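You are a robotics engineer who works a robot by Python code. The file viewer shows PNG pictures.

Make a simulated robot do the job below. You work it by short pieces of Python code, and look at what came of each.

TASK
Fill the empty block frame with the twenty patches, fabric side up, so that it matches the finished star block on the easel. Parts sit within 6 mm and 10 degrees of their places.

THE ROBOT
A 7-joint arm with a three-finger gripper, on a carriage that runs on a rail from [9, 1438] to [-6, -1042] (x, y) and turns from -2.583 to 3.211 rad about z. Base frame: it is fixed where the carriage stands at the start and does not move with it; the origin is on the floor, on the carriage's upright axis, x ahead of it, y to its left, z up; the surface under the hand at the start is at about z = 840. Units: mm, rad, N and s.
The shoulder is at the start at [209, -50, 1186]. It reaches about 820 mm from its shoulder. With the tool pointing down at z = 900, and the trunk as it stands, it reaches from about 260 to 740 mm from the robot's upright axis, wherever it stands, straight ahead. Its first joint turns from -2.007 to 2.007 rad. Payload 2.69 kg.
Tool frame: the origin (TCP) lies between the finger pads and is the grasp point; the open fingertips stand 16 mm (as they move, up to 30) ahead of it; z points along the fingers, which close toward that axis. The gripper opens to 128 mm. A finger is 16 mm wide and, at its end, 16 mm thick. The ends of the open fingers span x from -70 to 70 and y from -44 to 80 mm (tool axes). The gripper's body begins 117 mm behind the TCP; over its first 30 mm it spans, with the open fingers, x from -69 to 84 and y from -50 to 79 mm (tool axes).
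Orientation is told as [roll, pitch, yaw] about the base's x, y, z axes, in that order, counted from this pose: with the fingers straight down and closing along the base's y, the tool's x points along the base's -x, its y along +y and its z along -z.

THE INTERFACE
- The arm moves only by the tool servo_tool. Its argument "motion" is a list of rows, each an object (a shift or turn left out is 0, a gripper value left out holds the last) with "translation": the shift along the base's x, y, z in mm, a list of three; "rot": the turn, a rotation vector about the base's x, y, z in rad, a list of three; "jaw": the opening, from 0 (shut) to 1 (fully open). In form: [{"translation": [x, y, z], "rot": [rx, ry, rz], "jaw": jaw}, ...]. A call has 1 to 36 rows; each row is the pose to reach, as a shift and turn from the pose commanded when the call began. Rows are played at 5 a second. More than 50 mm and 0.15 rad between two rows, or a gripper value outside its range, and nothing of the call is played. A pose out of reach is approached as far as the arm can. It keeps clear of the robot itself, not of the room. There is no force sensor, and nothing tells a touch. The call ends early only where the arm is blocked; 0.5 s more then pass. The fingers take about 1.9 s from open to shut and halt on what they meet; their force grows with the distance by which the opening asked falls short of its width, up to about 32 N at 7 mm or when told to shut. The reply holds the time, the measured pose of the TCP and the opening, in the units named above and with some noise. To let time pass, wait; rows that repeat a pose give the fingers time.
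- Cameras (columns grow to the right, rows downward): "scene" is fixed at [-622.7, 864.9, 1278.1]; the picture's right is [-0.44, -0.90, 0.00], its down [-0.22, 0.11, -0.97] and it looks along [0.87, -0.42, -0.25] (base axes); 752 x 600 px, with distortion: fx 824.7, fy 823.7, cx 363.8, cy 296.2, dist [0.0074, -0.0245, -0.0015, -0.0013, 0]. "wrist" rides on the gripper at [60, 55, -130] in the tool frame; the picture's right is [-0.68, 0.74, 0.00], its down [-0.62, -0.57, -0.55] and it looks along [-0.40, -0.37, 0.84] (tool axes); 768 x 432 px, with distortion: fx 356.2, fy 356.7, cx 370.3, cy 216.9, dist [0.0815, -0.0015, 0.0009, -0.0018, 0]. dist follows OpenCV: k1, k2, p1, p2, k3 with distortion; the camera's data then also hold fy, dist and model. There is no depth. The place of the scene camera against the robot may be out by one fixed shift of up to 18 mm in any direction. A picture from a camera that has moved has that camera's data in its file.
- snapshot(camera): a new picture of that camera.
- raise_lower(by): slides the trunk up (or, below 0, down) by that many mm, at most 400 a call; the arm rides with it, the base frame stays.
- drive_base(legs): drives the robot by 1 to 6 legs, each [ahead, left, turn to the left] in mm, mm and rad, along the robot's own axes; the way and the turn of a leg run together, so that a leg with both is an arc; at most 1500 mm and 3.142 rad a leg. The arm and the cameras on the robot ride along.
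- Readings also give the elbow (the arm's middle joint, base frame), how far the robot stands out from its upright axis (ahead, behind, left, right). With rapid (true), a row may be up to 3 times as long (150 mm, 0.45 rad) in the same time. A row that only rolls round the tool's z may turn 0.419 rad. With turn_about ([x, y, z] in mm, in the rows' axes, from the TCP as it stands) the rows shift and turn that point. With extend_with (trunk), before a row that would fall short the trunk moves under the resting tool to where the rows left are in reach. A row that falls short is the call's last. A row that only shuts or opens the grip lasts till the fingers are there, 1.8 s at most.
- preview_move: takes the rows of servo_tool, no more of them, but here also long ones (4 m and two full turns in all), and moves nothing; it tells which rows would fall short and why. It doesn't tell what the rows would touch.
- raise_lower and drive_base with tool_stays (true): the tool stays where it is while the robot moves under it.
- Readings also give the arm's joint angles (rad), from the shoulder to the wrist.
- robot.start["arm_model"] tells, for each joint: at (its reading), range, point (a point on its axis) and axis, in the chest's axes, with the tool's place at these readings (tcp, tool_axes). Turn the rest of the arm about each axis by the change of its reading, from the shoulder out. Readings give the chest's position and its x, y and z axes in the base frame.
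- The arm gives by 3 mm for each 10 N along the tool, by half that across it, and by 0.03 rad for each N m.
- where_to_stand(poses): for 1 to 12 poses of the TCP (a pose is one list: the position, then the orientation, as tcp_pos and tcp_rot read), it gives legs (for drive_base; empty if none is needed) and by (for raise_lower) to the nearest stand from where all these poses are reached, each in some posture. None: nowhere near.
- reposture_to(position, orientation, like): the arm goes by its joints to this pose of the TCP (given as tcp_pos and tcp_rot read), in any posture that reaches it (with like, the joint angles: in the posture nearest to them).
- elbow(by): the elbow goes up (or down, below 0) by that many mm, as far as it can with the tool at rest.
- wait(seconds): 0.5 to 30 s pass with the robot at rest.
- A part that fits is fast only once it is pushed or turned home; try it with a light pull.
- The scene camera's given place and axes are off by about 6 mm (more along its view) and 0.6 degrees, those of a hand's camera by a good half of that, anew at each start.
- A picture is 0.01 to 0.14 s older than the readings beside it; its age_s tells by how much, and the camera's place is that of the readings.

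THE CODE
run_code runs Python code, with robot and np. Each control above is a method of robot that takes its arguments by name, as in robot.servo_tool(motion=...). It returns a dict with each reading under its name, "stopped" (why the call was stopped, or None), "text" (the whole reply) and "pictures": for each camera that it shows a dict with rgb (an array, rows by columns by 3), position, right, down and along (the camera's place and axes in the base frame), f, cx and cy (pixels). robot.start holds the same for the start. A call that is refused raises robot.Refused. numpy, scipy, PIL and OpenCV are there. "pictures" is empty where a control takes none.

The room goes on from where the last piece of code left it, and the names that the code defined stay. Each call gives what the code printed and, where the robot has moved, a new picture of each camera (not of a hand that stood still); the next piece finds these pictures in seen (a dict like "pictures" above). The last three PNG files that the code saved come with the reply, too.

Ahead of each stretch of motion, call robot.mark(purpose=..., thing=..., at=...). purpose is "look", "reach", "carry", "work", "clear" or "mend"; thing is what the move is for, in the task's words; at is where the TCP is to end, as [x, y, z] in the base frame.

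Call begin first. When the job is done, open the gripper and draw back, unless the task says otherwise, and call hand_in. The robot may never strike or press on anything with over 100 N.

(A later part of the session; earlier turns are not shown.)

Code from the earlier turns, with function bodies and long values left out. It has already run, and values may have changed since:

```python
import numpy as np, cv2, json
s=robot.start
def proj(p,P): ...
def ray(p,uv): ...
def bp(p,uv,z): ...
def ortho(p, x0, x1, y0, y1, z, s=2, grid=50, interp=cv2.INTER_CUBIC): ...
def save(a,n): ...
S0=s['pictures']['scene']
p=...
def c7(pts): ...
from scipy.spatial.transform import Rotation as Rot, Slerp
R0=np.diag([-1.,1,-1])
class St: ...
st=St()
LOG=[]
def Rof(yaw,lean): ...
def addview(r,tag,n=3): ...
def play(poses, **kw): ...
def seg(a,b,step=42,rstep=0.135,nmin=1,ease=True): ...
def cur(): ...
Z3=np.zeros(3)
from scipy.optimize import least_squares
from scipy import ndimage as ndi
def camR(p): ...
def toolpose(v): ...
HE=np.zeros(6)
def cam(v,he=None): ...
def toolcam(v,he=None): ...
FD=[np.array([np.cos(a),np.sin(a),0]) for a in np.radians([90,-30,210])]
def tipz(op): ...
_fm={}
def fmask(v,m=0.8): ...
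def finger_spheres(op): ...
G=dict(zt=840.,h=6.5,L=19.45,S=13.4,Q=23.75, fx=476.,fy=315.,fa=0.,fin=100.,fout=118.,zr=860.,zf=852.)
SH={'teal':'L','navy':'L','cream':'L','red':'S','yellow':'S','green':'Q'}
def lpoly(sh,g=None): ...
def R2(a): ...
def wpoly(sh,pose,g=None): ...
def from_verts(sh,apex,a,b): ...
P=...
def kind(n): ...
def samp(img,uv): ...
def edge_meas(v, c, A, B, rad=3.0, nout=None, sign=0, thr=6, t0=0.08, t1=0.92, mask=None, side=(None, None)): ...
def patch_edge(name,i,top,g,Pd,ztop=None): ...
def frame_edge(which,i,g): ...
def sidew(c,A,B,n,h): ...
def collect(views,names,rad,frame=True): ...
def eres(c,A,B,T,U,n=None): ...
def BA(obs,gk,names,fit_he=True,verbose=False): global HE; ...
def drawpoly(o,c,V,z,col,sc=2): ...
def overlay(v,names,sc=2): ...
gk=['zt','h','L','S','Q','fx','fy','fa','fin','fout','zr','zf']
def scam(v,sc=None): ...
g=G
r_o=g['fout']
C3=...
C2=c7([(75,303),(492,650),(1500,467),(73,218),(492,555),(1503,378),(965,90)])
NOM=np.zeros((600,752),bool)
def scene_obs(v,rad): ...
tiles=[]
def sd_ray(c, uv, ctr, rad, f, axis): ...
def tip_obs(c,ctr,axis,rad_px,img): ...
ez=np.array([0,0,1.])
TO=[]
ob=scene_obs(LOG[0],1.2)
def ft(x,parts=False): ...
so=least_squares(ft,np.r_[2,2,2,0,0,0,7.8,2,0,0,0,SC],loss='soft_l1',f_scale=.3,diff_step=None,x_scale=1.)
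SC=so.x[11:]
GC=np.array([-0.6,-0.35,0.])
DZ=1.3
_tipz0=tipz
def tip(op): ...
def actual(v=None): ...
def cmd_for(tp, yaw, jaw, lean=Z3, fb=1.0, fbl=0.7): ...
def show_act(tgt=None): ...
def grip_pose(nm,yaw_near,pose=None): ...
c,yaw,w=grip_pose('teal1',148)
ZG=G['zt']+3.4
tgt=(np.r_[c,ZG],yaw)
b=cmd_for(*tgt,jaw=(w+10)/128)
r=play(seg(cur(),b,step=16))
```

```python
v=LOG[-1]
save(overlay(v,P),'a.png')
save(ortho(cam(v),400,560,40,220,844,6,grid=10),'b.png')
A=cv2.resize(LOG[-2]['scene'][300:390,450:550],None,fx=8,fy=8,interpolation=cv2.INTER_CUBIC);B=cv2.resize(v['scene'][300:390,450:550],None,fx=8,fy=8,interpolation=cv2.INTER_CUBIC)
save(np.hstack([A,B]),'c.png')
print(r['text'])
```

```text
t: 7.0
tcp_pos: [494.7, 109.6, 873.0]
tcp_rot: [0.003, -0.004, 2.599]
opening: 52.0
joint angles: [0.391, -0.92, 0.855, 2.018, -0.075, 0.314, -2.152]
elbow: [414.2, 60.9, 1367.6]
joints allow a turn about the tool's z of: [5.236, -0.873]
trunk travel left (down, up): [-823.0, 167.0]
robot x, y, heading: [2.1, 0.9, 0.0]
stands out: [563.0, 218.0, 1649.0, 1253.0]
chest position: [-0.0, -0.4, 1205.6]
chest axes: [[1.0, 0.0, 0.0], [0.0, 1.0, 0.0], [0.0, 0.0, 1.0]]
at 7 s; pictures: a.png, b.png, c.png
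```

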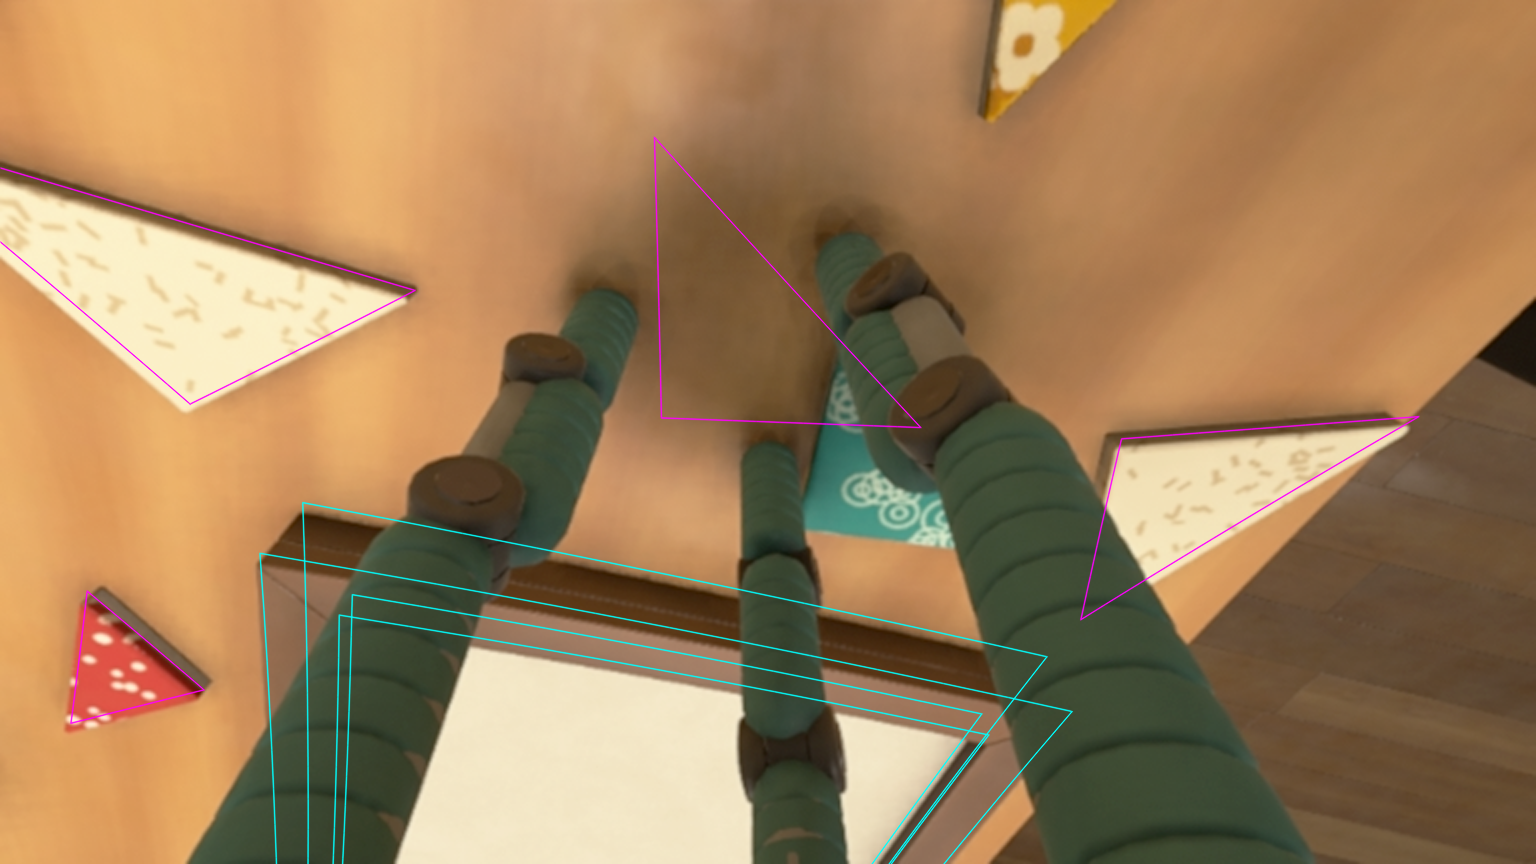

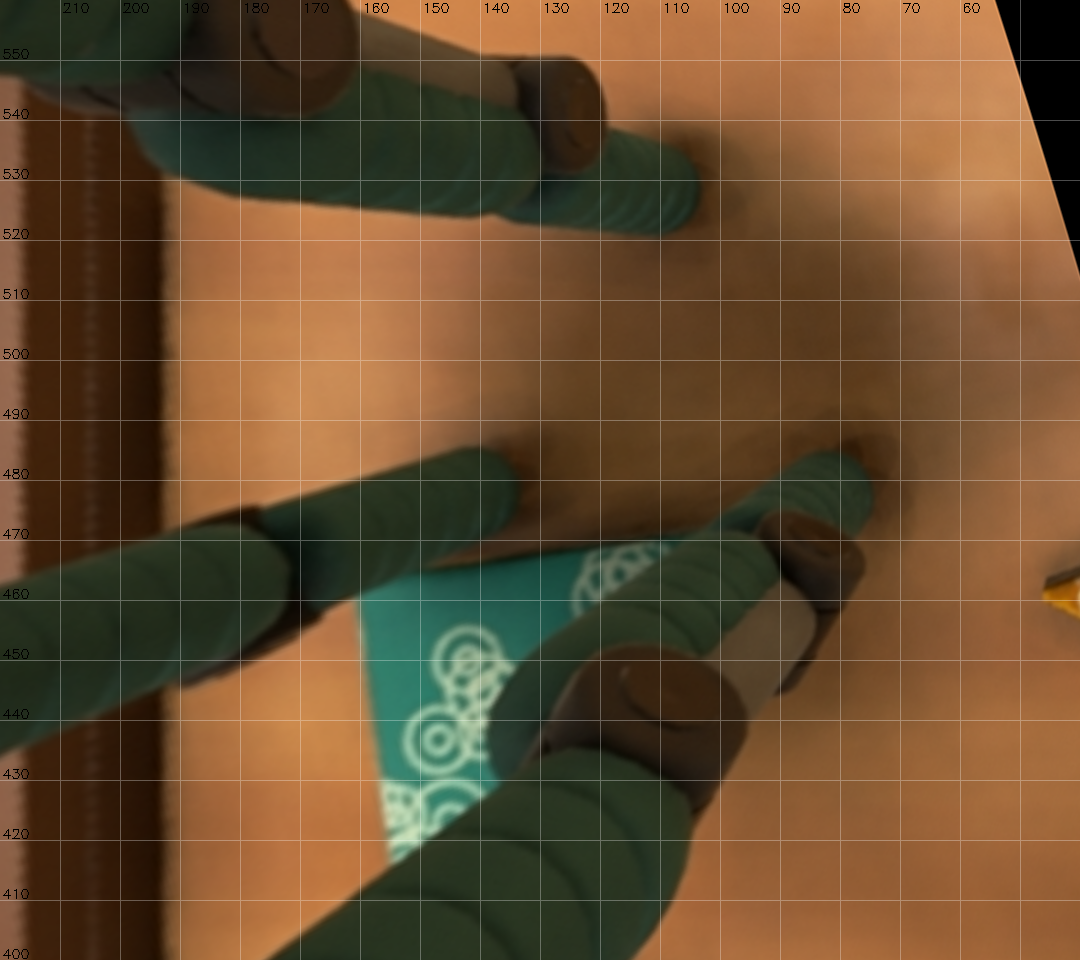

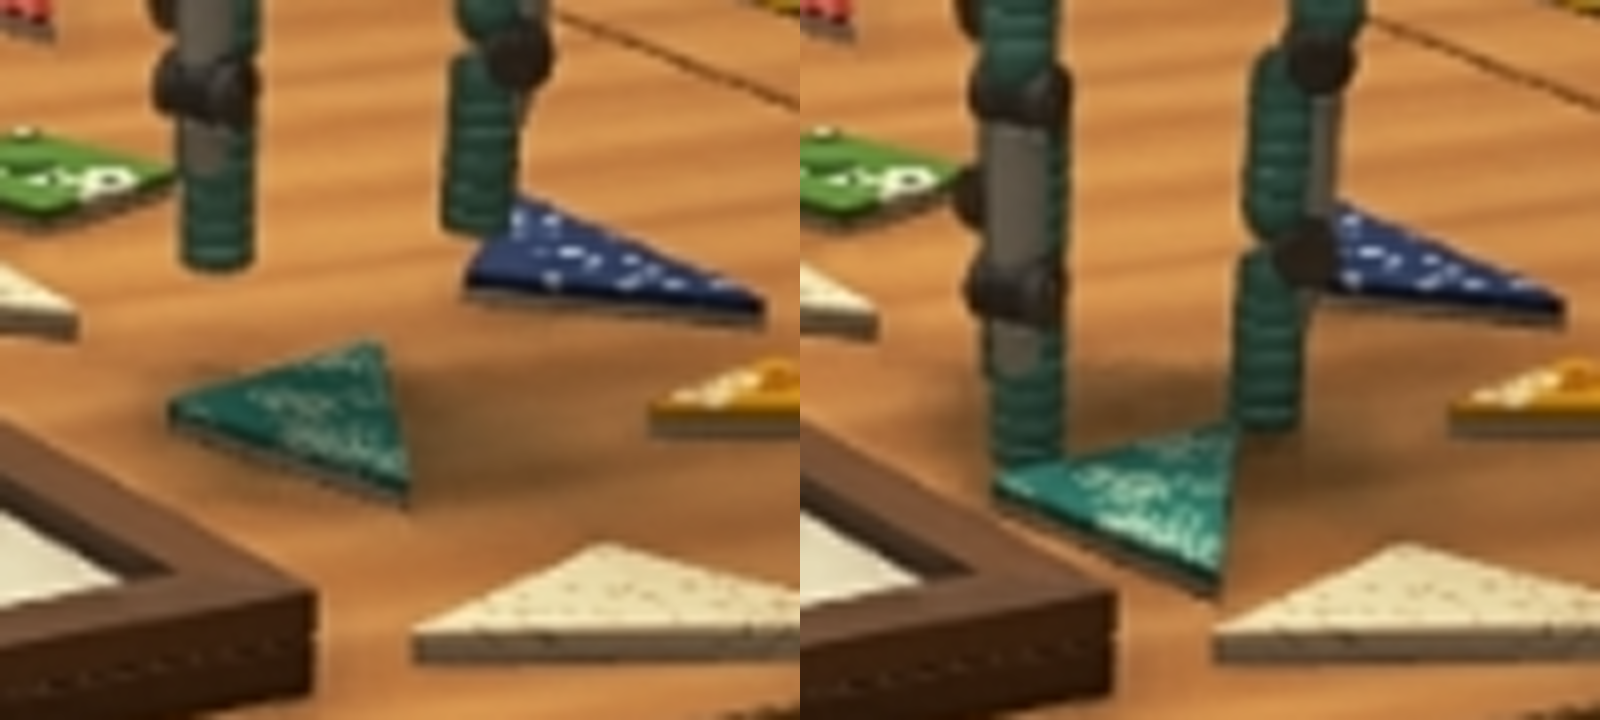

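```python
def shifted(v,x):
    # tool pose shifted by x[:3] and turned by x[3:] mrad about the tip centre
    Rt,t=toolpose(v); piv=t+Rt@[0,0,31.3]; R=Rot.from_rotvec(np.array(x[3:])*1e-3).as_matrix(); w=dict(v)
    w['position']=piv+R@(v['position']-piv)+x[:3]
    for k in('right','down','along'): w[k]=R@v[k]
    return w
def pnp(v,names,rads=(5,2.5,1.5),x0=None):
    x=np.zeros(6) if x0 is None else np.array(x0,float)
    for rad in rads:
        LOG.append(shifted(v,x)); ob=collect([len(LOG)-1],lambda vi:names,rad); LOG.pop()
        E=[((patch_edge(k[1],k[2],k[3],G,P) if k[0]=='p' else frame_edge(k[1],k[2],G))[:2],T,U) for _,k,T,U in ob]
        def f(x):
            c=cam(shifted(v,x)); return np.concatenate([eres(c,A,B,T,U) for (A,B),T,U in E]+[x[:3]/10,x[3:]/30])
        so=least_squares(f,x,loss='soft_l1',f_scale=.3); x=so.x
    print('pnp',x.round(2),'med',np.median(np.abs(so.fun)).round(3),len(so.fun)); return x
x=pnp(v,['cream1','red1','cream2'])
save(overlay(shifted(v,x),P),'a.png')
print(actual(shifted(v,x)))
for w in (LOG[-2],LOG[-1]):
    op=w['open']
    for k,e in enumerate(FD):
        ctr=e*(op/2+8)+ez*tip(op)+GC; U=tip_obs(toolcam(w),ctr,ez,3,w['rgb'])
        so=least_squares(lambda d:sd_ray(toolcam(w),U,ctr+[d[0],d[1],0],7.83,.74,ez),[0,0],loss='soft_l1',f_scale=.1); print(w['tag'],k,len(U),so.x.round(2),'radial',(so.x@e[:2]).round(2))
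p=robot.snapshot(camera='wrist')['pictures']['wrist']; print(p['position'],v['position'],p['age_s'],np.abs(p['rgb'].astype(float)-v['rgb']).mean())
```

```text
pnp [ 0.04 -1.49 -1.95 -2.9   0.92  0.43] med 0.135 563
(array([494.32794609, 110.49799297, 840.07791003]), np.float64(148.92083610697605), array([-1.67141136e-03,  2.32468279e-03, -1.94275194e-06]))
pre_teal1 0 16 [0.2  0.34] radial 0.34
pre_teal1 1 41 [ 0.16 -0.43] radial 0.36
pre_teal1 2 41 [-0.46 -0.02] radial 0.4
Traceback (most recent call last):
  File "code15", line 24, in <module>
    so=least_squares(lambda d:sd_ray(toolcam(w),U,ctr+[d[0],d[1],0],7.83,.74,ez),[0,0],loss='soft_l1',f_scale=.1); print(w['tag'],k,len(U),so.x.round(2),'radial',(so.x@e[:2]).round(2))
  File "code15", line 24, in <lambda>
    so=least_squares(lambda d:sd_ray(toolcam(w),U,ctr+[d[0],d[1],0],7.83,.74,ez),[0,0],loss='soft_l1',f_scale=.1); print(w['tag'],k,len(U),so.x.round(2),'radial',(so.x@e[:2]).round(2))
                              ~~~~~~^^^^^^^^^^^^^^^^^^^^^^^^^^^^^^^^^^^^^^^^^^^^
  File "code12", line 4, in sd_ray
    d=ray(c,uv); d/=np.linalg.norm(d,axis=1)[:,None]; t0=d@(ctr-c['position'])
  File "code2", line 14, in ray
    n=cv2.undistortPointsIter(uv,K,np.asarray(p['dist'],float),None,None,(3,50,1e-9)).reshape(-1,2)
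      ~~~~~~~~~~~~~~~~~~~~~~~^^^^^^^^^^^^^^^^^^^^^^^^^^^^^^^^^^^^^^^^^^^^^^^^^^^^^^^^
cv2.error: OpenCV(4.12.0) /io/opencv/modules/calib3d/src/undistort.dispatch.cpp:347: error: (-215:Assertion failed) CV_IS_MAT(_src) && CV_IS_MAT(_dst) && (_src->rows == 1 || _src->cols == 1) && (_dst->rows == 1 || _dst->cols == 1) && _src->cols + _src->rows - 1 == _dst->rows + _dst->cols - 1 && (CV_MAT_TYPE(_src->type) == CV_32FC2 || CV_MAT_TYPE(_src->type) == CV_64FC2) && (CV_MAT_TYPE(_dst->type) == CV_32FC2 || CV_MAT_TYPE(_dst->type) == CV_64FC2) in function 'cvUndistortPointsInternal'
at 7 s; pictures: a.png
```

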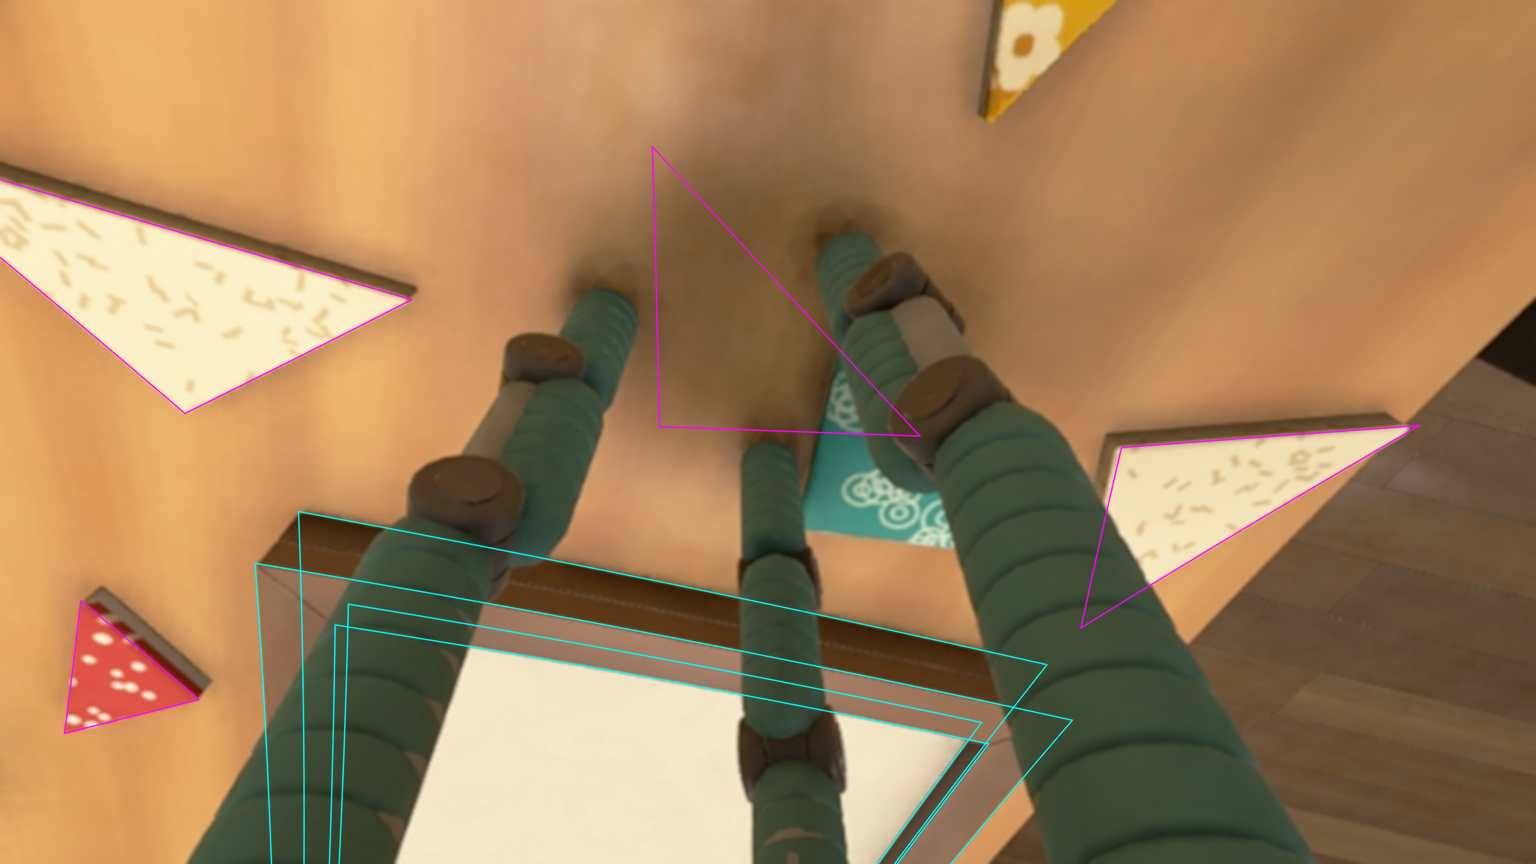

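```python
p=robot.snapshot(camera='wrist')['pictures']['wrist']; print(p['position'],v['position'],r['pictures']['wrist']['position'],p['age_s'],np.abs(p['rgb'].astype(float)-v['rgb']).mean(),np.abs(r['pictures']['wrist']['rgb'].astype(float)-v['rgb']).mean())
w=dict(v); w['rgb']=r['pictures']['wrist']['rgb']; pnp(w,['cream1','red1','cream2'])
print(toolpose(v)[1], r['tcp_pos'])
# forward kinematics from joint readings
am=s['arm_model']
def fk(q,chest=(0,-0.4,1205.55)):
    R=np.eye(3); t=np.zeros(3)
    for a,pt,q0,qq in zip(am['axis'],am['point'],am['at'],q):
        a=np.array(a)/np.linalg.norm(a); Rj=Rot.from_rotvec(a*(qq-q0)).as_matrix(); pt=np.array(pt)
        t=t+R@(pt-Rj@pt); R=R@Rj
    return R@np.array(am['tcp'])+t+chest, R@np.array(am['tool_axes']).T
for w in LOG:
    t,R=fk(w['q']); print(t.round(2),np.degrees(Rot.from_matrix(R@R0.T).as_euler('xyz')).round(2),'cam',toolpose(w)[1].round(2),'tcp',w['tcp'],'cmd',w['cmd'][0].round(2))
```

```text
Traceback (most recent call last):
  File "code16", line 2, in <module>
    p=robot.snapshot(camera='wrist')['pictures']['wrist']; print(p['position'],v['position'],r['pictures']['wrist']['position'],p['age_s'],np.abs(p['rgb'].astype(float)-v['rgb']).mean(),np.abs(r['pictures']['wrist']['rgb'].astype(float)-v['rgb']).mean())
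                                                                                             ~~~~~~~~~~~~~^^^^^^^^^
KeyError: 'wrist'
at 7 s; pictures: none, as the robot has not moved
```

```python
p=robot.snapshot(camera='wrist')['pictures']['wrist']; print(p['position'],v['position'],p['age_s'],v['age_s'],np.abs(p['rgb'].astype(float)-v['rgb']).mean())
print({k:x for k,x in seen['wrist'].items() if k!='rgb'})
w=dict(v); w.update(p); pnp(w,['cream1','red1','cream2'])
am=s['arm_model']
def fk(q,chest=(0,-0.4,1205.55)):
    R=np.eye(3); t=np.zeros(3)
    for a,pt,q0,qq in zip(am['axis'],am['point'],am['at'],q):
        a=np.array(a)/np.linalg.norm(a); Rj=Rot.from_rotvec(a*(qq-q0)).as_matrix(); pt=np.array(pt)
        t=t+R@(pt-Rj@pt); R=R@Rj
    return R@np.array(am['tcp'])+t+chest, R@np.array(am['tool_axes']).T
for w in LOG:
    t,R=fk(w['q']); print(t.round(2),np.degrees(Rot.from_matrix(R@R0.T).as_euler('xyz')).round(2),'cam',toolpose(w)[1].round(2),'tcp',w['tcp'],'cmd',w['cmd'][0].round(2))
```

```text
[ 517.7   33.1 1003.2] [ 517.7   33.1 1003.2] 0.018 0.018 0.6784035011574074
{'position': array([ 517.7,   33.1, 1003.2]), 'right': array([-0.9597, -0.2809,  0.001 ]), 'down': array([-0.234 ,  0.8013,  0.5507]), 'along': array([-0.1555,  0.5282, -0.8347]), 'f': 356.2, 'cx': 370.3, 'cy': 216.9, 'fy': 356.7, 'dist': array([ 0.0815, -0.0015,  0.0009, -0.0018,  0.    ]), 'model': 'radial', 'age_s': 0.018}
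pnp [ 0.03 -1.49 -1.94 -2.91  0.88  0.42] med 0.14 563
[ 574.28  -33.11 1092.95] [-0.02  0.05  0.09] cam [ 575.12  -32.64 1092.79] tcp [ 573.9  -33.9 1093.2] cmd [ 573.9  -33.9 1093.2]
[ 514.64   65.25 1019.32] [-2.000e-02  2.400e-01  9.512e+01] cam [ 514.79   66.01 1019.33] tcp [ 513.9   66.7 1018.6] cmd [ 515.   65. 1020.]
[496.7  109.04 914.69] [-1.5000e-01 -9.0000e-02  1.4792e+02] cam [497.47 109.93 914.15] tcp [496.8 110.4 914.1] cmd [495.5 109.  915. ]
[493.71 108.99 872.14] [ 1.3000e-01 -1.4000e-01  1.4886e+02] cam [494.67 111.34 873.33] tcp [494.7 109.6 873. ] cmd [493.44 109.22 872.4 ]
at 7 s; pictures: none, as the robot has not moved
```

```python
def fit_patch(v,nm,pose,ztop=None,rads=(5,2.5,1.5),c=None,verbose=True):
    c=cam(v) if c is None else c; pose=list(pose)
    for rad in rads:
        E=[]
        for i in range(len(lpoly(SH[kind(nm)]))):
            A,B,n=patch_edge(nm,i,True,G,{nm:pose},ztop); w=sidew(c,A,B,n,G['h'])
            todo=[(True,0,1)] if w<.5 else ([(False,1,1)]+([(True,-1,1)] if kind(nm)!='navy' else []) if w>3 else [(False,1,.5)])
            for top,sg,wt in todo:
                A,B,n=patch_edge(nm,i,top,G,{nm:pose},ztop); T,U=edge_meas(v,c,A,B,rad,n,sg,thr=4)
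                if len(T)>=3: E.append((i,top,T,U,wt))
        p0=np.array(pose)
        so=least_squares(lambda x:np.concatenate([wt*eres(c,*patch_edge(nm,i,top,G,{nm:x},ztop)[:2],T,U) for i,top,T,U,wt in E]+[(x-p0)*.05]),pose,loss='soft_l1',f_scale=.3); pose=list(so.x)
    if verbose: print(nm,np.round(pose,2),'med',np.median(np.abs(so.fun)).round(2),[(e[0],len(e[2])) for e in E])
    return pose
v=LOG[-1]; v['dx']=x
P['teal1']=fit_patch(shifted(v,x),'teal1',[446,137.5,-126.7])
c,yaw,w=grip_pose('teal1',148)
robot.mark(purpose='mend',thing='teal triangle patch',at=[float(c[0]),float(c[1]),872])
OFF=np.array([1.1,0.8,-0.7])   # actual minus commanded
def cmdp(tp,yaw,jaw,lean=Z3):
    Rn=Rof(yaw,lean).as_matrix()@R0
    return (np.array(tp,float)-OFF-Rn@(GC+[0,0,31.3]),yaw,np.array(lean,float),jaw)
j=st.jaw; a=cur(); b=cmdp(np.r_[c,862],yaw,j)
up=(a[0]+[0,0,10],a[1],Z3,j); up2=(a[0]+[-4,2,20],a[1],Z3,j)
r=play([up,up2]+seg(up2,b,step=22))
show_act(); v=addview(r,'pre_teal1b'); v['dx']=pnp(v,['cream1','red1','cream2']); print(actual(shifted(v,v['dx'])))
P['teal1']=fit_patch(shifted(v,v['dx']),'teal1',P['teal1'])
save(overlay(shifted(v,v['dx']),P),'a.png')
```

```text
teal1 [ 445.92  135.03 -127.49] med 0.13 [(1, 21), (2, 19)]
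t 8.6 tcp [444.7, 133.4, 896.3] rot [-1.1000e-01 -2.3000e-01  1.4238e+02] open 52.0 | cmd [445.4 134.  894. ] 142.51 q [0.361, -1.031, 0.737, 2.185, -0.051, 0.251, -1.892] chest [-0.0, -0.6, 1205.5]
act [445.16 136.38 863.47] 142.42 [0.1 0.1 0. ] 
pnp [-0.5  -1.61 -0.13 -1.89 -0.44  0.24] med 0.145 605
(array([444.66563859, 134.77572438, 863.33435224]), np.float64(142.43251514677524), array([-1.52430499e-04,  1.28921825e-03, -9.82581048e-08]))
teal1 [ 446.2   135.35 -127.15] med 0.13 [(0, 25), (1, 42), (2, 31)]
at 9 s; pictures: scene, wrist, a.png
```

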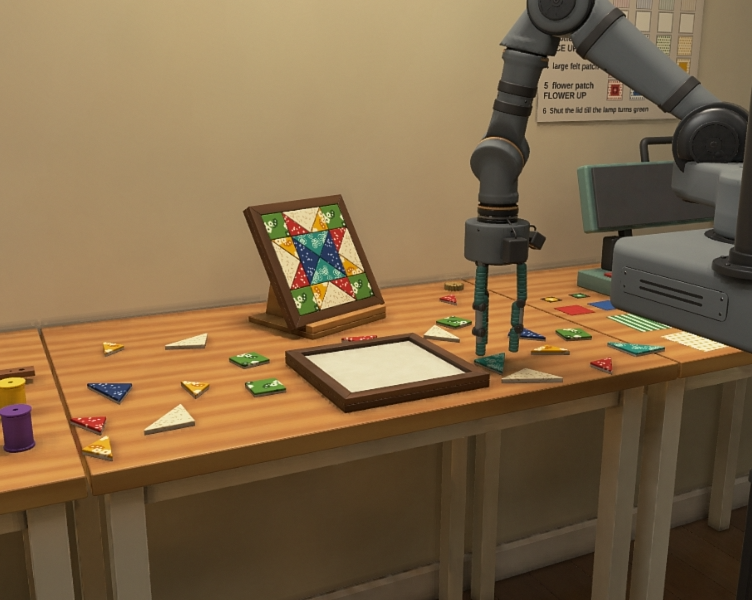

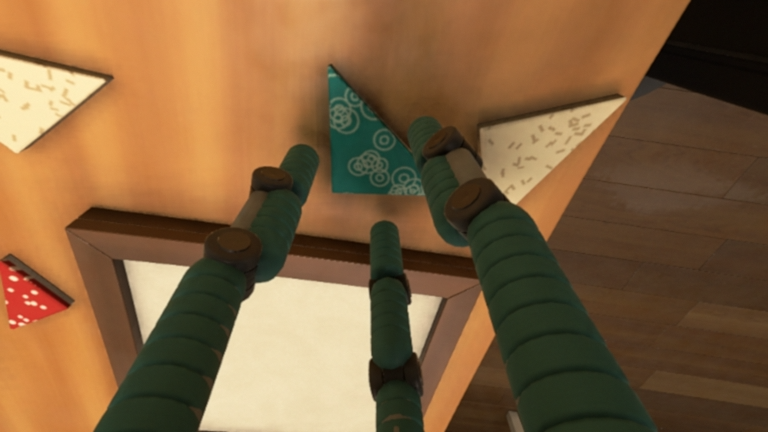

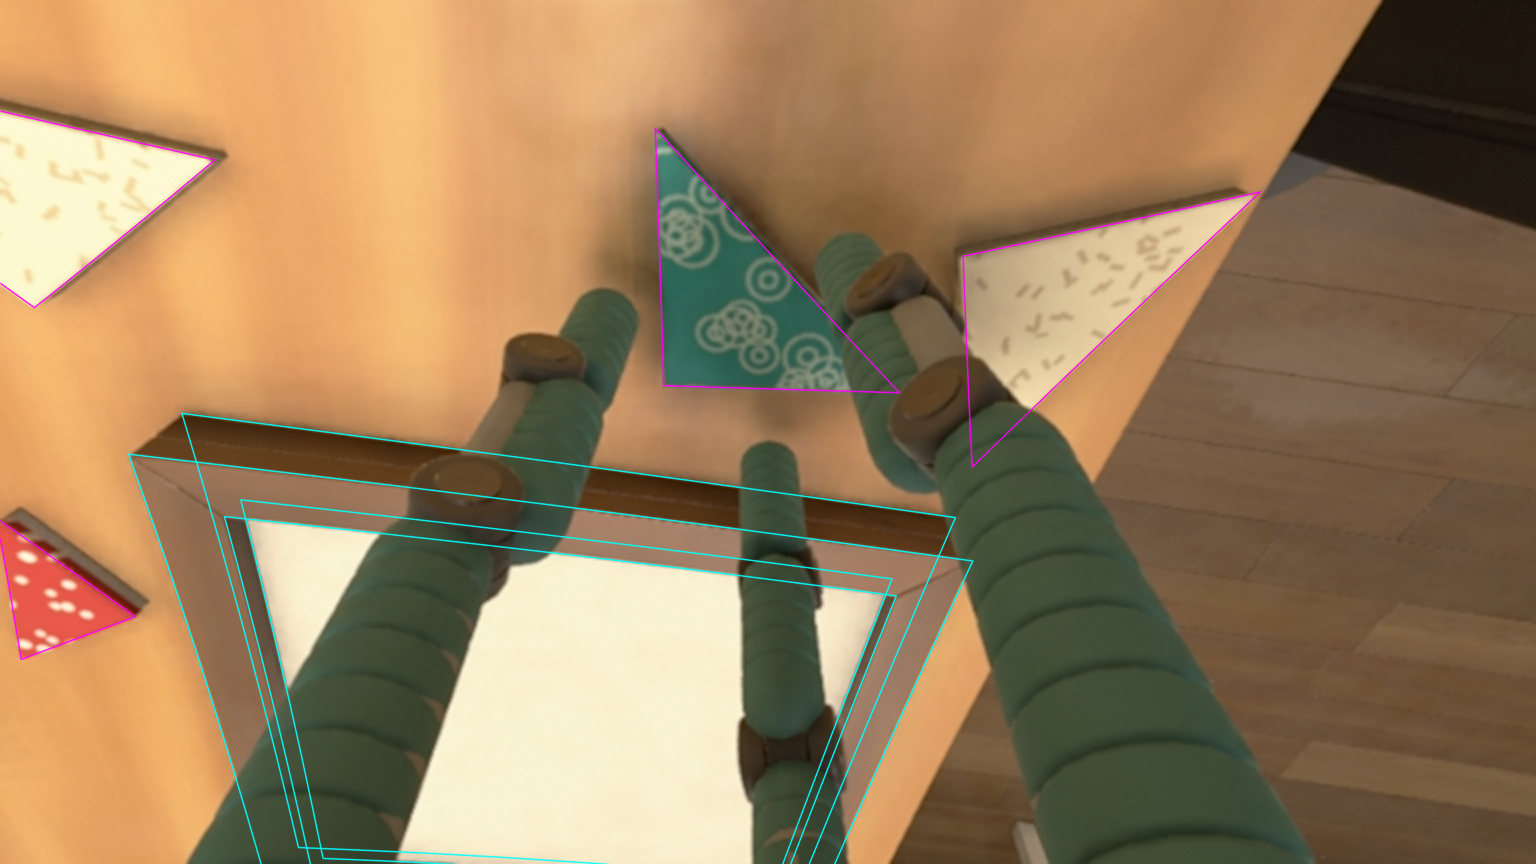

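```python
from scipy.sparse import lil_matrix
P['teal0']=[494.79,110.29,-121.19]
base_names=['navy1','cream1','red1','red2','green1','cream2']
for i,w in enumerate(LOG):
    w['names']=base_names+(['teal0'] if i<3 else ['teal1']); w.setdefault('dx',np.zeros(6))
def collect1(v,names,rad,frame=True):
    LOG.append(shifted(v,v['dx'])); ob=collect([len(LOG)-1],lambda vi:names,rad,frame); LOG.pop(); return ob
def fullBA(vis,gk,rad=1.5,fit_he=True,sp=.8,sr=2.):
    global HE
    obs=[]
    for vi in vis: obs+=[(vi,)+o[1:] for o in collect1(LOG[vi],LOG[vi]['names'],rad)]
    names=sorted(set(o[1][1] for o in obs if o[1][0]=='p')); ng=6+len(gk); nv=ng+3*len(names)
    x0=np.r_[HE,[G[k] for k in gk],np.ravel([P[n] for n in names]),np.ravel([LOG[vi]['dx'] for vi in vis])]
    def unpack(x):
        g=dict(G); g.update(zip(gk,x[6:ng])); Pd=dict(P); Pd.update({n:list(x[ng+3*i:ng+3+3*i]) for i,n in enumerate(names)})
        return (x[:6] if fit_he else HE),g,Pd,x[nv:].reshape(-1,6)
    def f(x):
        he,g,Pd,D=unpack(x); cs={vi:cam(shifted(LOG[vi],d),he) for vi,d in zip(vis,D)}; out=[]
        for vi,k,T,U in obs:
            A,B,n=patch_edge(k[1],k[2],k[3],g,Pd) if k[0]=='p' else frame_edge(k[1],k[2],g)
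            e=eres(cs[vi],A,B,T,U); out.append(np.sign(e)*np.sqrt(2*.09*(np.sqrt(1+e*e/.09)-1))*1.5)
        return np.concatenate(out+[x[:3]/[3,3,.1],x[3:6]/5,(x[6:nv]-x0[6:nv])*.02,(D/([sp]*3+[sr]*3)).ravel()])
    so=least_squares(f,x0,max_nfev=15)
    he,g,Pd,D=unpack(so.x); HE=np.array(he); G.update({k:float(x) for k,x in g.items()}); P.update(Pd)
    for vi,d in zip(vis,D): LOG[vi]['dx']=d.copy()
    sd=np.sqrt(np.diag(np.linalg.inv(so.jac.T@so.jac)))
    print('HE',HE.round(2),sd[:6].round(2)); print({k:(round(G[k],2),round(float(e),2)) for k,e in zip(gk,sd[6:])}); print(D.round(2))
fullBA(range(5),gk)
for w in LOG:
    Rt,t=toolpose(shifted(w,w['dx'])); print((t-w['cmd'][0]).round(2),(t-w['tcp']).round(2),(t-fk(w['q'])[0]).round(2))
```

```text
HE [-0.29  0.57 -0.   -0.69  0.77  1.05] [0.57 0.57 0.1  1.13 1.09 4.58]
{'zt': (838.48, 1.18), 'h': (7.03, 0.06), 'L': (20.05, 0.1), 'S': (13.98, 0.08), 'Q': (24.32, 0.16), 'fx': (481.07, 1.42), 'fy': (315.45, 1.53), 'fa': (-0.06, 0.27), 'fin': (100.87, 0.49), 'fout': (119.75, 0.57), 'zr': (859.51, 1.09), 'zf': (851.66, 1.13)}
[[-0.35 -0.05  0.1   0.02  0.16 -0.23]
 [ 0.47  0.75 -0.04  0.53 -0.95  0.38]
 [-0.02  0.77  0.64  0.69 -0.11 -0.41]
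 [ 0.06 -0.63 -1.21 -1.24  1.15  0.13]
 [-0.16 -0.84  0.5  -0.65 -0.81 -0.06]]
[ 0.88  1.21 -0.3 ] [ 0.88  1.21 -0.3 ] [ 0.5   0.42 -0.06]
[ 0.23  1.74 -0.7 ] [1.33 0.04 0.7 ] [ 0.59  1.49 -0.03]
[ 1.94  1.67 -0.21] [0.64 0.27 0.69] [0.74 1.63 0.1 ]
[ 1.32  1.52 -0.28] [ 0.06  1.14 -0.88] [ 1.05  1.75 -0.02]
[-0.13  0.83  1.26] [ 0.6   1.47 -1.04] [0.18 0.83 0.45]
at 9 s; pictures: none, as the robot has not moved
```

```python
def scene_obs(v,rad):
    c=scam(v); obs=[]
    for nm in v['names']:
        if nm=='red1': continue
        for i in range(len(lpoly(SH[kind(nm)]))):
            A,B,n=patch_edge(nm,i,True,G,P); w=sidew(c,A,B,n,G['h'])
            todo=[(True,0)] if w<0.3 else ([(False,1)]+([(True,-1)] if kind(nm)=='cream' else []) if w>3 else [])
            for top,sg in todo:
                A,B,n=patch_edge(nm,i,top,G,P); T,U=edge_meas(c,c,A,B,rad,n,sg,mask=NOM,t0=.2,t1=.8)
                if len(T)>=3: obs.append((A,B,T,U))
    for i in range(4):
        A,B,n=frame_edge('in_top',i,G); w=sidew(c,A,B,-n,G['zr']-G['zf'])
        todo=[('in_top',-1)] if w<0 else [('in_bot',-1)]
        A,B,n=frame_edge('out_top',i,G); w=sidew(c,A,B,n,G['zr']-G['zt'])
        todo+=[('out_top',1)] if w<0 else [('out_bot',1)]
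        for wh,sg in todo:
            A,B,n=frame_edge(wh,i,G); T,U=edge_meas(c,c,A,B,rad,n,sg,mask=NOM)
            if len(T)>=3: obs.append((A,B,T,U))
    return obs
for rad in (2.5,1.2):
    ob=scene_obs(LOG[0],rad)
    so=least_squares(lambda x:np.concatenate([eres(scam(LOG[0],x),*o) for o in ob]+[x[:3]/30,x[3:]/20]),SC,loss='soft_l1',f_scale=.3); SC=so.x
def tipfit(vis,skip):
    global SC
    TO=[]
    for vi in vis:
        v=LOG[vi]; Rt,t=toolpose(shifted(v,v['dx'])); op=v['open']
        for k,e in enumerate(FD):
            ctr=e*(op/2+8)+ez*tip(op)+GC
            U=tip_obs(toolcam(v),ctr,ez,3,v['rgb'])
            if len(U)>8: TO.append((vi,k,'w',U))
            if (vi,k) not in skip:
                U=tip_obs(scam(v),t+Rt@ctr,Rt@ez,1.5,v['scene'])
                if len(U)>8: TO.append((vi,k,'s',U))
    n=len(vis)
    def ft(x,parts=False):
        dz,rad,f,dx,dy,ya=x[:6]; sc=x[6:12]; dr=dict(zip(vis,x[12:])); out=[]
        for vi,k,cn,U in TO:
            v=LOG[vi]; op=v['open']+2*dr[vi]; e=np.r_[R2(ya)@FD[k][:2],0]; ctr=e*(op/2+8)+ez*(tipz(op)+dz)+[dx,dy,0]
            if cn=='w': out.append(sd_ray(toolcam(v),U,ctr,rad,f,ez)/.45)
            else:
                Rt,t=toolpose(shifted(v,v['dx'])); out.append(sd_ray(scam(v,sc),U,t+Rt@ctr,rad,f,Rt@ez)/1.7*.7)
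        if parts: return out
        c=scam(LOG[0],sc)
        return np.concatenate(out+[eres(c,*o) for o in ob]+[x[12:]*2])
    so=least_squares(ft,np.r_[1.3,7.8,1,GC[:2],0,SC,np.zeros(n)],loss='soft_l1',f_scale=.3,max_nfev=25)
    print(so.x.round(2)); SC=so.x[6:12]
    print([(o[:3],len(e),float(np.round(np.median(e),2))) for o,e in zip(TO,ft(so.x,True))]); return so.x
xt=tipfit([0,1,2,3,4],[(2,1),(3,1),(3,2),(4,1)])
```

```text
[ 0.76  7.79  1.38 -0.12  0.46 -0.3   7.12  9.23 -0.99 -1.29 -4.16  4.04
  0.09 -0.03  0.11  0.04  0.08]
[((0, 0, 'w'), 20, 0.11), ((0, 0, 's'), 41, 0.0), ((0, 1, 'w'), 41, 0.09), ((0, 1, 's'), 41, -0.09), ((0, 2, 'w'), 41, -0.08), ((0, 2, 's'), 41, -0.1), ((1, 0, 'w'), 31, 0.19), ((1, 0, 's'), 41, 0.02), ((1, 1, 'w'), 41, 0.04), ((1, 1, 's'), 41, 0.04), ((1, 2, 'w'), 35, 0.01), ((1, 2, 's'), 41, 0.07), ((2, 0, 'w'), 16, -0.09), ((2, 0, 's'), 34, -0.13), ((2, 1, 'w'), 41, -0.06), ((2, 2, 'w'), 41, -0.02), ((2, 2, 's'), 41, 0.0), ((3, 0, 's'), 31, -0.08), ((3, 2, 'w'), 12, 0.12), ((4, 0, 's'), 41, 0.05), ((4, 1, 'w'), 41, 0.0), ((4, 2, 'w'), 41, -0.08), ((4, 2, 's'), 41, 0.03)]
at 9 s; pictures: none, as the robot has not moved
```

```python
DZ=0.76; TZ=30.75; GC=np.array([-0.12,0.46,0.]); _fm.clear()
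def actual(v):
    Rt,t=toolpose(shifted(v,v['dx'])); Rr=Rot.from_matrix(Rt@R0.T)
    y=np.degrees(Rr.as_euler('zyx')[0]); y+=360*np.round((v['cmd'][1]-y)/360)
    lean=(Rr*Rot.from_rotvec([0,0,-np.radians(y)])).as_rotvec()
    return t+Rt@(GC+[0,0,TZ]),y,lean
def cmd_tip(c):
    return c[0]+Rof(c[1],c[2]).as_matrix()@R0@(GC+[0,0,TZ])
def errs(v):
    a,y,l=actual(v); return a-cmd_tip(v['cmd']),y-v['cmd'][1],l-v['cmd'][2]
def cmdp(tp,yaw,jaw,lean=Z3,off=None,eyaw=0.):
    off=OFF if off is None else off; yaw=yaw-eyaw
    Rn=Rof(yaw,lean).as_matrix()@R0
    return (np.array(tp,float)-off-Rn@(GC+[0,0,TZ]),yaw,np.array(lean,float),jaw)
def locate(v,names,rads=(5,2.5,1.5),frame=True,sp=.9,sr=2.):
    v['names']=list(names); v.setdefault('dx',np.zeros(6))
    for rad in rads:
        ob=collect1(v,names,rad,frame)
        E=[((patch_edge(k[1],k[2],k[3],G,P) if k[0]=='p' else frame_edge(k[1],k[2],G))[:2],T,U) for _,k,T,U in ob]
        def f(x):
            c=cam(shifted(v,x)); e=np.concatenate([eres(c,A,B,T,U) for (A,B),T,U in E]+[np.zeros(1)])
            return np.r_[np.sign(e)*np.sqrt(2*.09*(np.sqrt(1+e*e/.09)-1))*1.5,x[:3]/sp,x[3:]/sr]
        so=least_squares(f,v['dx']); v['dx']=so.x
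    sd=np.sqrt(np.diag(np.linalg.inv(so.jac.T@so.jac))); a,y,l=actual(v); e=errs(v)
    print('loc dx',so.x.round(2),'sd',sd[:3].round(2),'med',(np.median(np.abs(so.fun))/1.5).round(2),len(so.fun),'| tip',a.round(2),round(y,2),np.degrees(l[:2]).round(2),'| act-cmd',e[0].round(2),round(e[1],2))
for w in LOG: print(errs(w)[0].round(2),round(errs(w)[1],2),np.degrees(errs(w)[2]).round(2))
OFF=np.mean([errs(w)[0] for w in LOG],0); print(OFF)
c,yaw,w=grip_pose('teal1',148); ZG=G['zt']+3.4
b=cmdp(np.r_[c,ZG],yaw,st.jaw); print(c,yaw,ZG)
robot.mark(purpose='reach',thing='teal triangle patch',at=[float(x) for x in b[0]])
r=play(seg(cur(),b,step=11,nmin=2))
v=addview(r,'at_teal1b'); locate(v,['cream1','red1','cream2']); fit_patch(shifted(v,v['dx']),'teal1',P['teal1'])
```

```text
[ 0.9   1.19 -0.31] -0.01 [-0.04 -0.04  0.  ]
[ 0.24  1.6  -0.7 ] 0.17 [-0.27 -0.03  0.  ]
[ 1.97  1.76 -0.21] -0.08 [ 0.16 -0.06 -0.  ]
[ 1.26  1.57 -0.28] 0.04 [ 0.08  0.11 -0.  ]
[-0.16  0.87  1.26] -0.1 [0.06 0.05 0.  ]
[ 0.84160119  1.39517152 -0.0457985 ]
[446.69319667 135.5818252 ] 142.71739026216412 841.8809465531359
t 9.4 tcp [446.0, 134.8, 874.1] rot [-1.1000e-01 -2.3000e-01  1.4249e+02] open 52.0 | cmd [446.2 134.5 872.7] 142.72 q [0.365, -1.033, 0.812, 2.161, -0.024, 0.194, -1.89] chest [-0.1, -0.5, 1205.6]
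loc dx [ 0.96  0.06  0.09 -1.45  1.44 -1.47] sd [0.07 0.04 0.05] med 0.11 566 | tip [446.17 134.97 843.53] 142.41 [0.05 0.12] | act-cmd [0.31 0.78 1.61] -0.31
teal1 [ 446.26  135.35 -126.99] med 0.35 [(0, 26), (0, 33), (1, 46), (2, 32)]
at 9 s; pictures: scene, wrist
```

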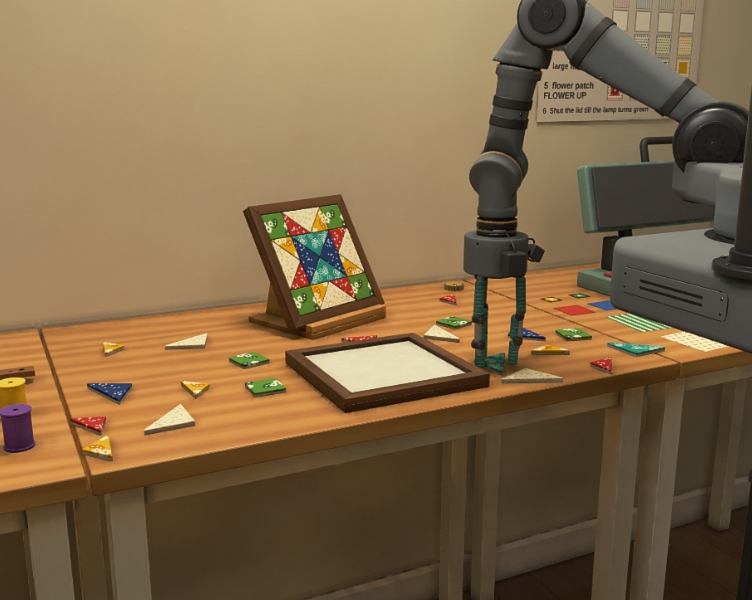

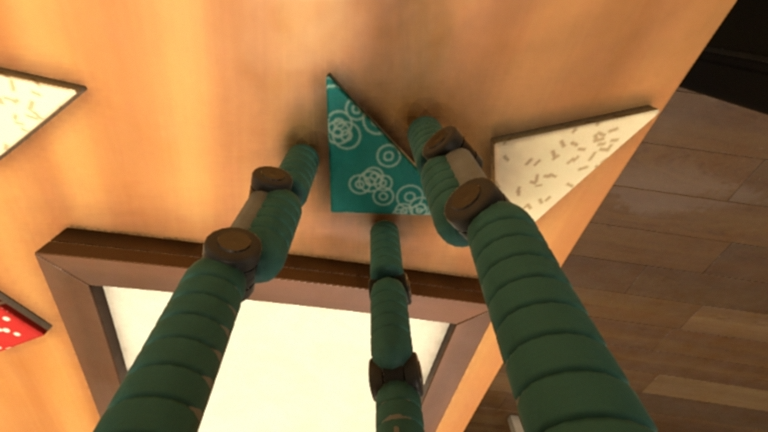

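```python
e=errs(v); b=cmdp(np.r_[c,ZG],yaw,(w+3)/128,off=e[0],eyaw=e[1])
b2=b[:3]+((w-4)/128,)
r=play([b,b2,b2])
v=addview(r,'grip_teal1'); locate(v,['cream1','red1','cream2']); pp=fit_patch(shifted(v,v['dx']),'teal1',P['teal1'])
save(cv2.resize((255*(v['rgb'][50:300,250:500]/255.)**.7).astype(np.uint8),None,fx=4,fy=4,interpolation=cv2.INTER_CUBIC),'a.png')
save(cv2.resize(v['scene'][300:390,450:550],None,fx=8,fy=8,interpolation=cv2.INTER_CUBIC),'b.png')
```

```text
t 10.5 tcp [446.7, 135.1, 871.7] rot [-1.1000e-01 -1.7000e-01  1.4301e+02] open 41.8 | cmd [446.8 135.1 871. ] 143.03 q [0.365, -1.031, 0.819, 2.157, -0.023, 0.192, -1.901] chest [-0.0, -0.4, 1205.5]
loc dx [ 1.29  0.26 -0.35 -1.53 -1.43 -1.51] sd [0.07 0.03 0.05] med 0.15 602 | tip [446.87 135.35 841.82] 142.92 [0.04 0.07] | act-cmd [0.5  0.55 1.55] -0.1
teal1 [ 446.8   135.06 -127.32] med 0.44 [(0, 24), (0, 26), (1, 33), (2, 18)]
at 11 s; pictures: scene, wrist, a.png, b.png
```

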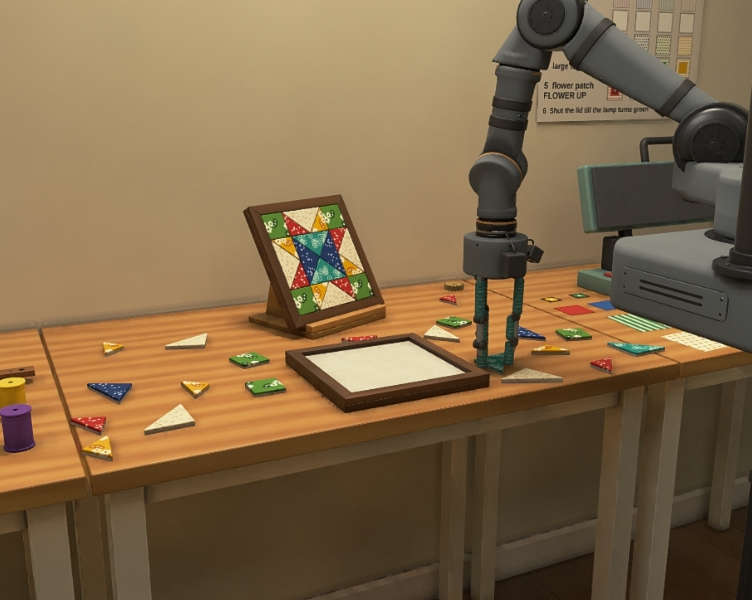

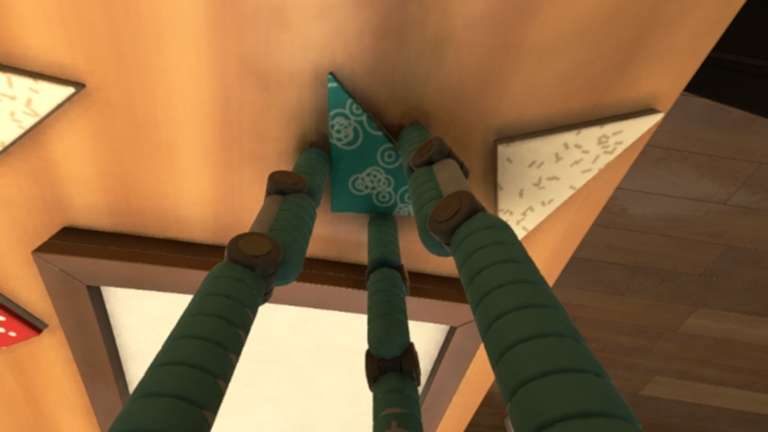

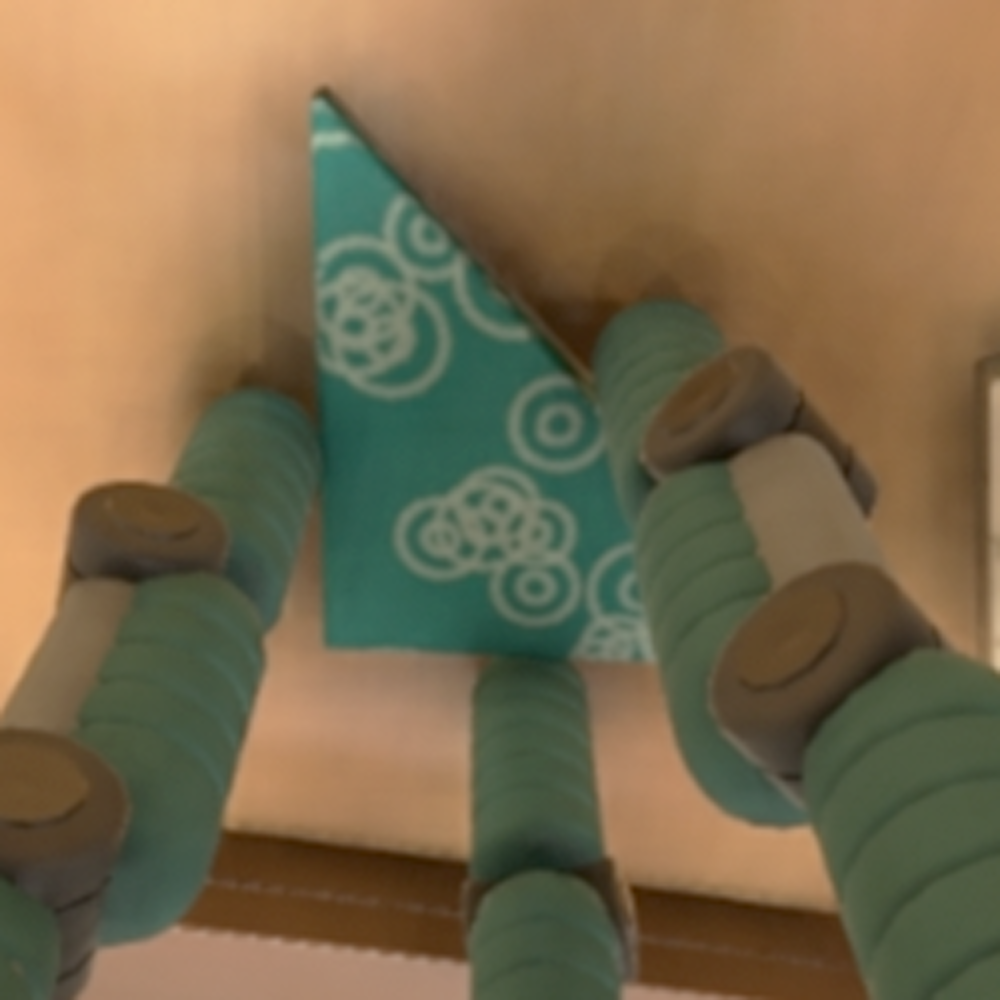

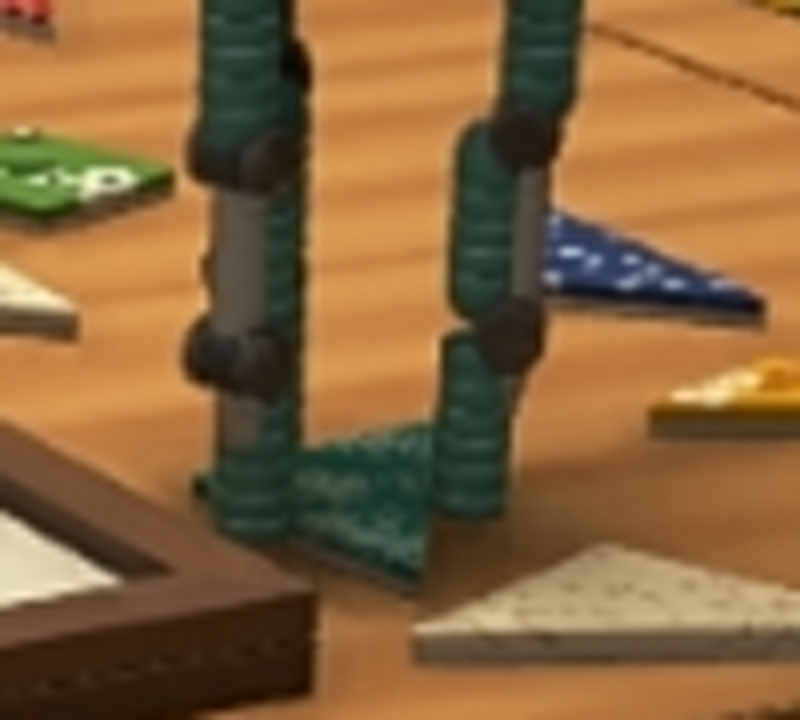

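```python
k2=2**.5; rL=50*(k2-1); rS=50*(2-k2)/2
SLOT={}
for nm,a in (('far',0),('left',90),('near',180),('right',270)):
    R=R2(a)
    SLOT[('teal' if a%180==0 else 'navy')+'_'+nm]=[*(R@[50-rL,0]),a]
    SLOT['cream_'+nm]=[*(R@[100-rL,0]),a]
    SLOT['red_'+nm]=[*(R@[50+rS,50-rS]),a-45]
    SLOT['yellow_'+nm]=[*(R@[50+rS,-50+rS]),a+45]
for nm,xy in (('farleft',(75,75)),('farright',(75,-75)),('nearleft',(-75,75)),('nearright',(-75,-75))): SLOT['green_'+nm]=[*xy,0]
def f2w(p): return [*(R2(G['fa'])@np.array(p[:2])+[G['fx'],G['fy']]),p[2]+G['fa']]
def w2f(p): return [*(R2(-G['fa'])@(np.array(p[:2])-[G['fx'],G['fy']])),p[2]-G['fa']]
COL=dict(teal=(30,150,130),navy=(30,45,100),cream=(235,225,185),red=(200,40,40),yellow=(235,170,20),green=(80,140,50))
o=np.zeros((660,660,3),np.uint8)
for k,p in SLOT.items():
    kd=k.split('_')[0]; V=wpoly(SH[kd],p); cv2.fillPoly(o,[np.stack([330-V[:,1]*3,330-V[:,0]*3],1).round().astype(np.int32)],COL[kd])
save(o,'a.png')
def wrap(a): return (a+180)%360-180
def rel_of(v,pose,ztop):
    a,y,l=actual(v); return [*(R2(-y)@(np.array(pose[:2])-a[:2])),wrap(pose[2]-y),ztop-a[2]]
def hand_for(rel,pose,yaw_near):
    y=pose[2]-rel[2]; y+=360*np.round((yaw_near-y)/360)
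    return np.array(pose[:2])-R2(y)@np.array(rel[:2]),y
def spline(way,step=42,rstep=.135):
    # smooth path through waypoints (pos,yaw,lean,jaw), starting at way[0]; eased ends
    from scipy.interpolate import PchipInterpolator
    X=np.array([np.r_[p,y,l,j] for p,y,l,j in way])
    d=np.maximum(np.linalg.norm(np.diff(X[:,:3],axis=0),axis=1)/step,np.hypot(np.radians(np.diff(X[:,3])),np.linalg.norm(np.diff(X[:,4:7],axis=0),axis=1))/rstep)
    d=np.maximum(d,.8); d[0]=max(d[0]*1.3,1.5); d[-1]=max(d[-1]*1.3,1.5); T=np.r_[0,np.cumsum(d)]; f=PchipInterpolator(T,X); n=int(np.ceil(T[-1]))
    while True:
        Y=f(np.linspace(0,T[-1],n+1)); D=np.diff(Y,axis=0)
        if np.linalg.norm(D[:,:3],axis=1).max()<49 and np.hypot(np.radians(D[:,3]),np.linalg.norm(D[:,4:7],axis=1)).max()<.147: break
        n+=1
    return [(y[:3],y[3],y[4:7],y[7]) for y in Y[1:]]
v=LOG[-1]; v_grip=v
rel=rel_of(v,pp,G['zt']+G['h']); print(rel)
tg=f2w(SLOT['teal_near']); xy,yw=hand_for(rel,tg,90); print(tg,xy,yw)
ZH=G['zr']+8   # tip height at the hover
OFF=np.array([.7,1.2,.5])
b=cmdp(np.r_[xy,ZH],yw,st.jaw); a=cur()
robot.mark(purpose='carry',thing='teal triangle patch',at=[float(x) for x in b[0]-[0,0,11]])
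way=[a,(a[0]+[0,2,28],a[1]-3,Z3,a[3]),(a[0]+[1,35,48],a[1]-14,Z3,a[3]),(b[0]+[0,-15,14],yw+3,Z3,a[3]),b]
r=play(spline(way))
v=addview(r,'hover_teal1'); locate(v,['cream1','red1','cream2'])
save(overlay(shifted(v,v['dx']),['cream1','red1','cream2']),'b.png')
```

```text
[np.float64(-0.11809844103512995), np.float64(0.27669134966163356), np.float64(89.75156006884674), np.float64(3.6846671561777384)]
[np.float64(451.78512560333314), np.float64(315.4797841245065), 179.94250101696684] [452.06142185 315.598804  ] 90.1909409481201
t 13.0 tcp [452.9, 315.7, 899.2] rot [-1.100e-01 -6.000e-02  9.018e+01] open 41.8 | cmd [451.8 314.3 897.8] 90.19 q [-0.07, -0.843, 0.864, 1.775, -0.15, 0.581, -0.808] chest [-0.2, -0.2, 1205.6]
loc dx [-0.69  0.09  0.63 -2.43 -0.72 -2.66] sd [0.06 0.08 0.06] med 0.25 508 | tip [451.09 315.81 867.72] 89.96 [-0.07 -0.11] | act-cmd [-0.28  1.41  0.71] -0.24
at 13 s; pictures: scene, wrist, a.png, b.png
```

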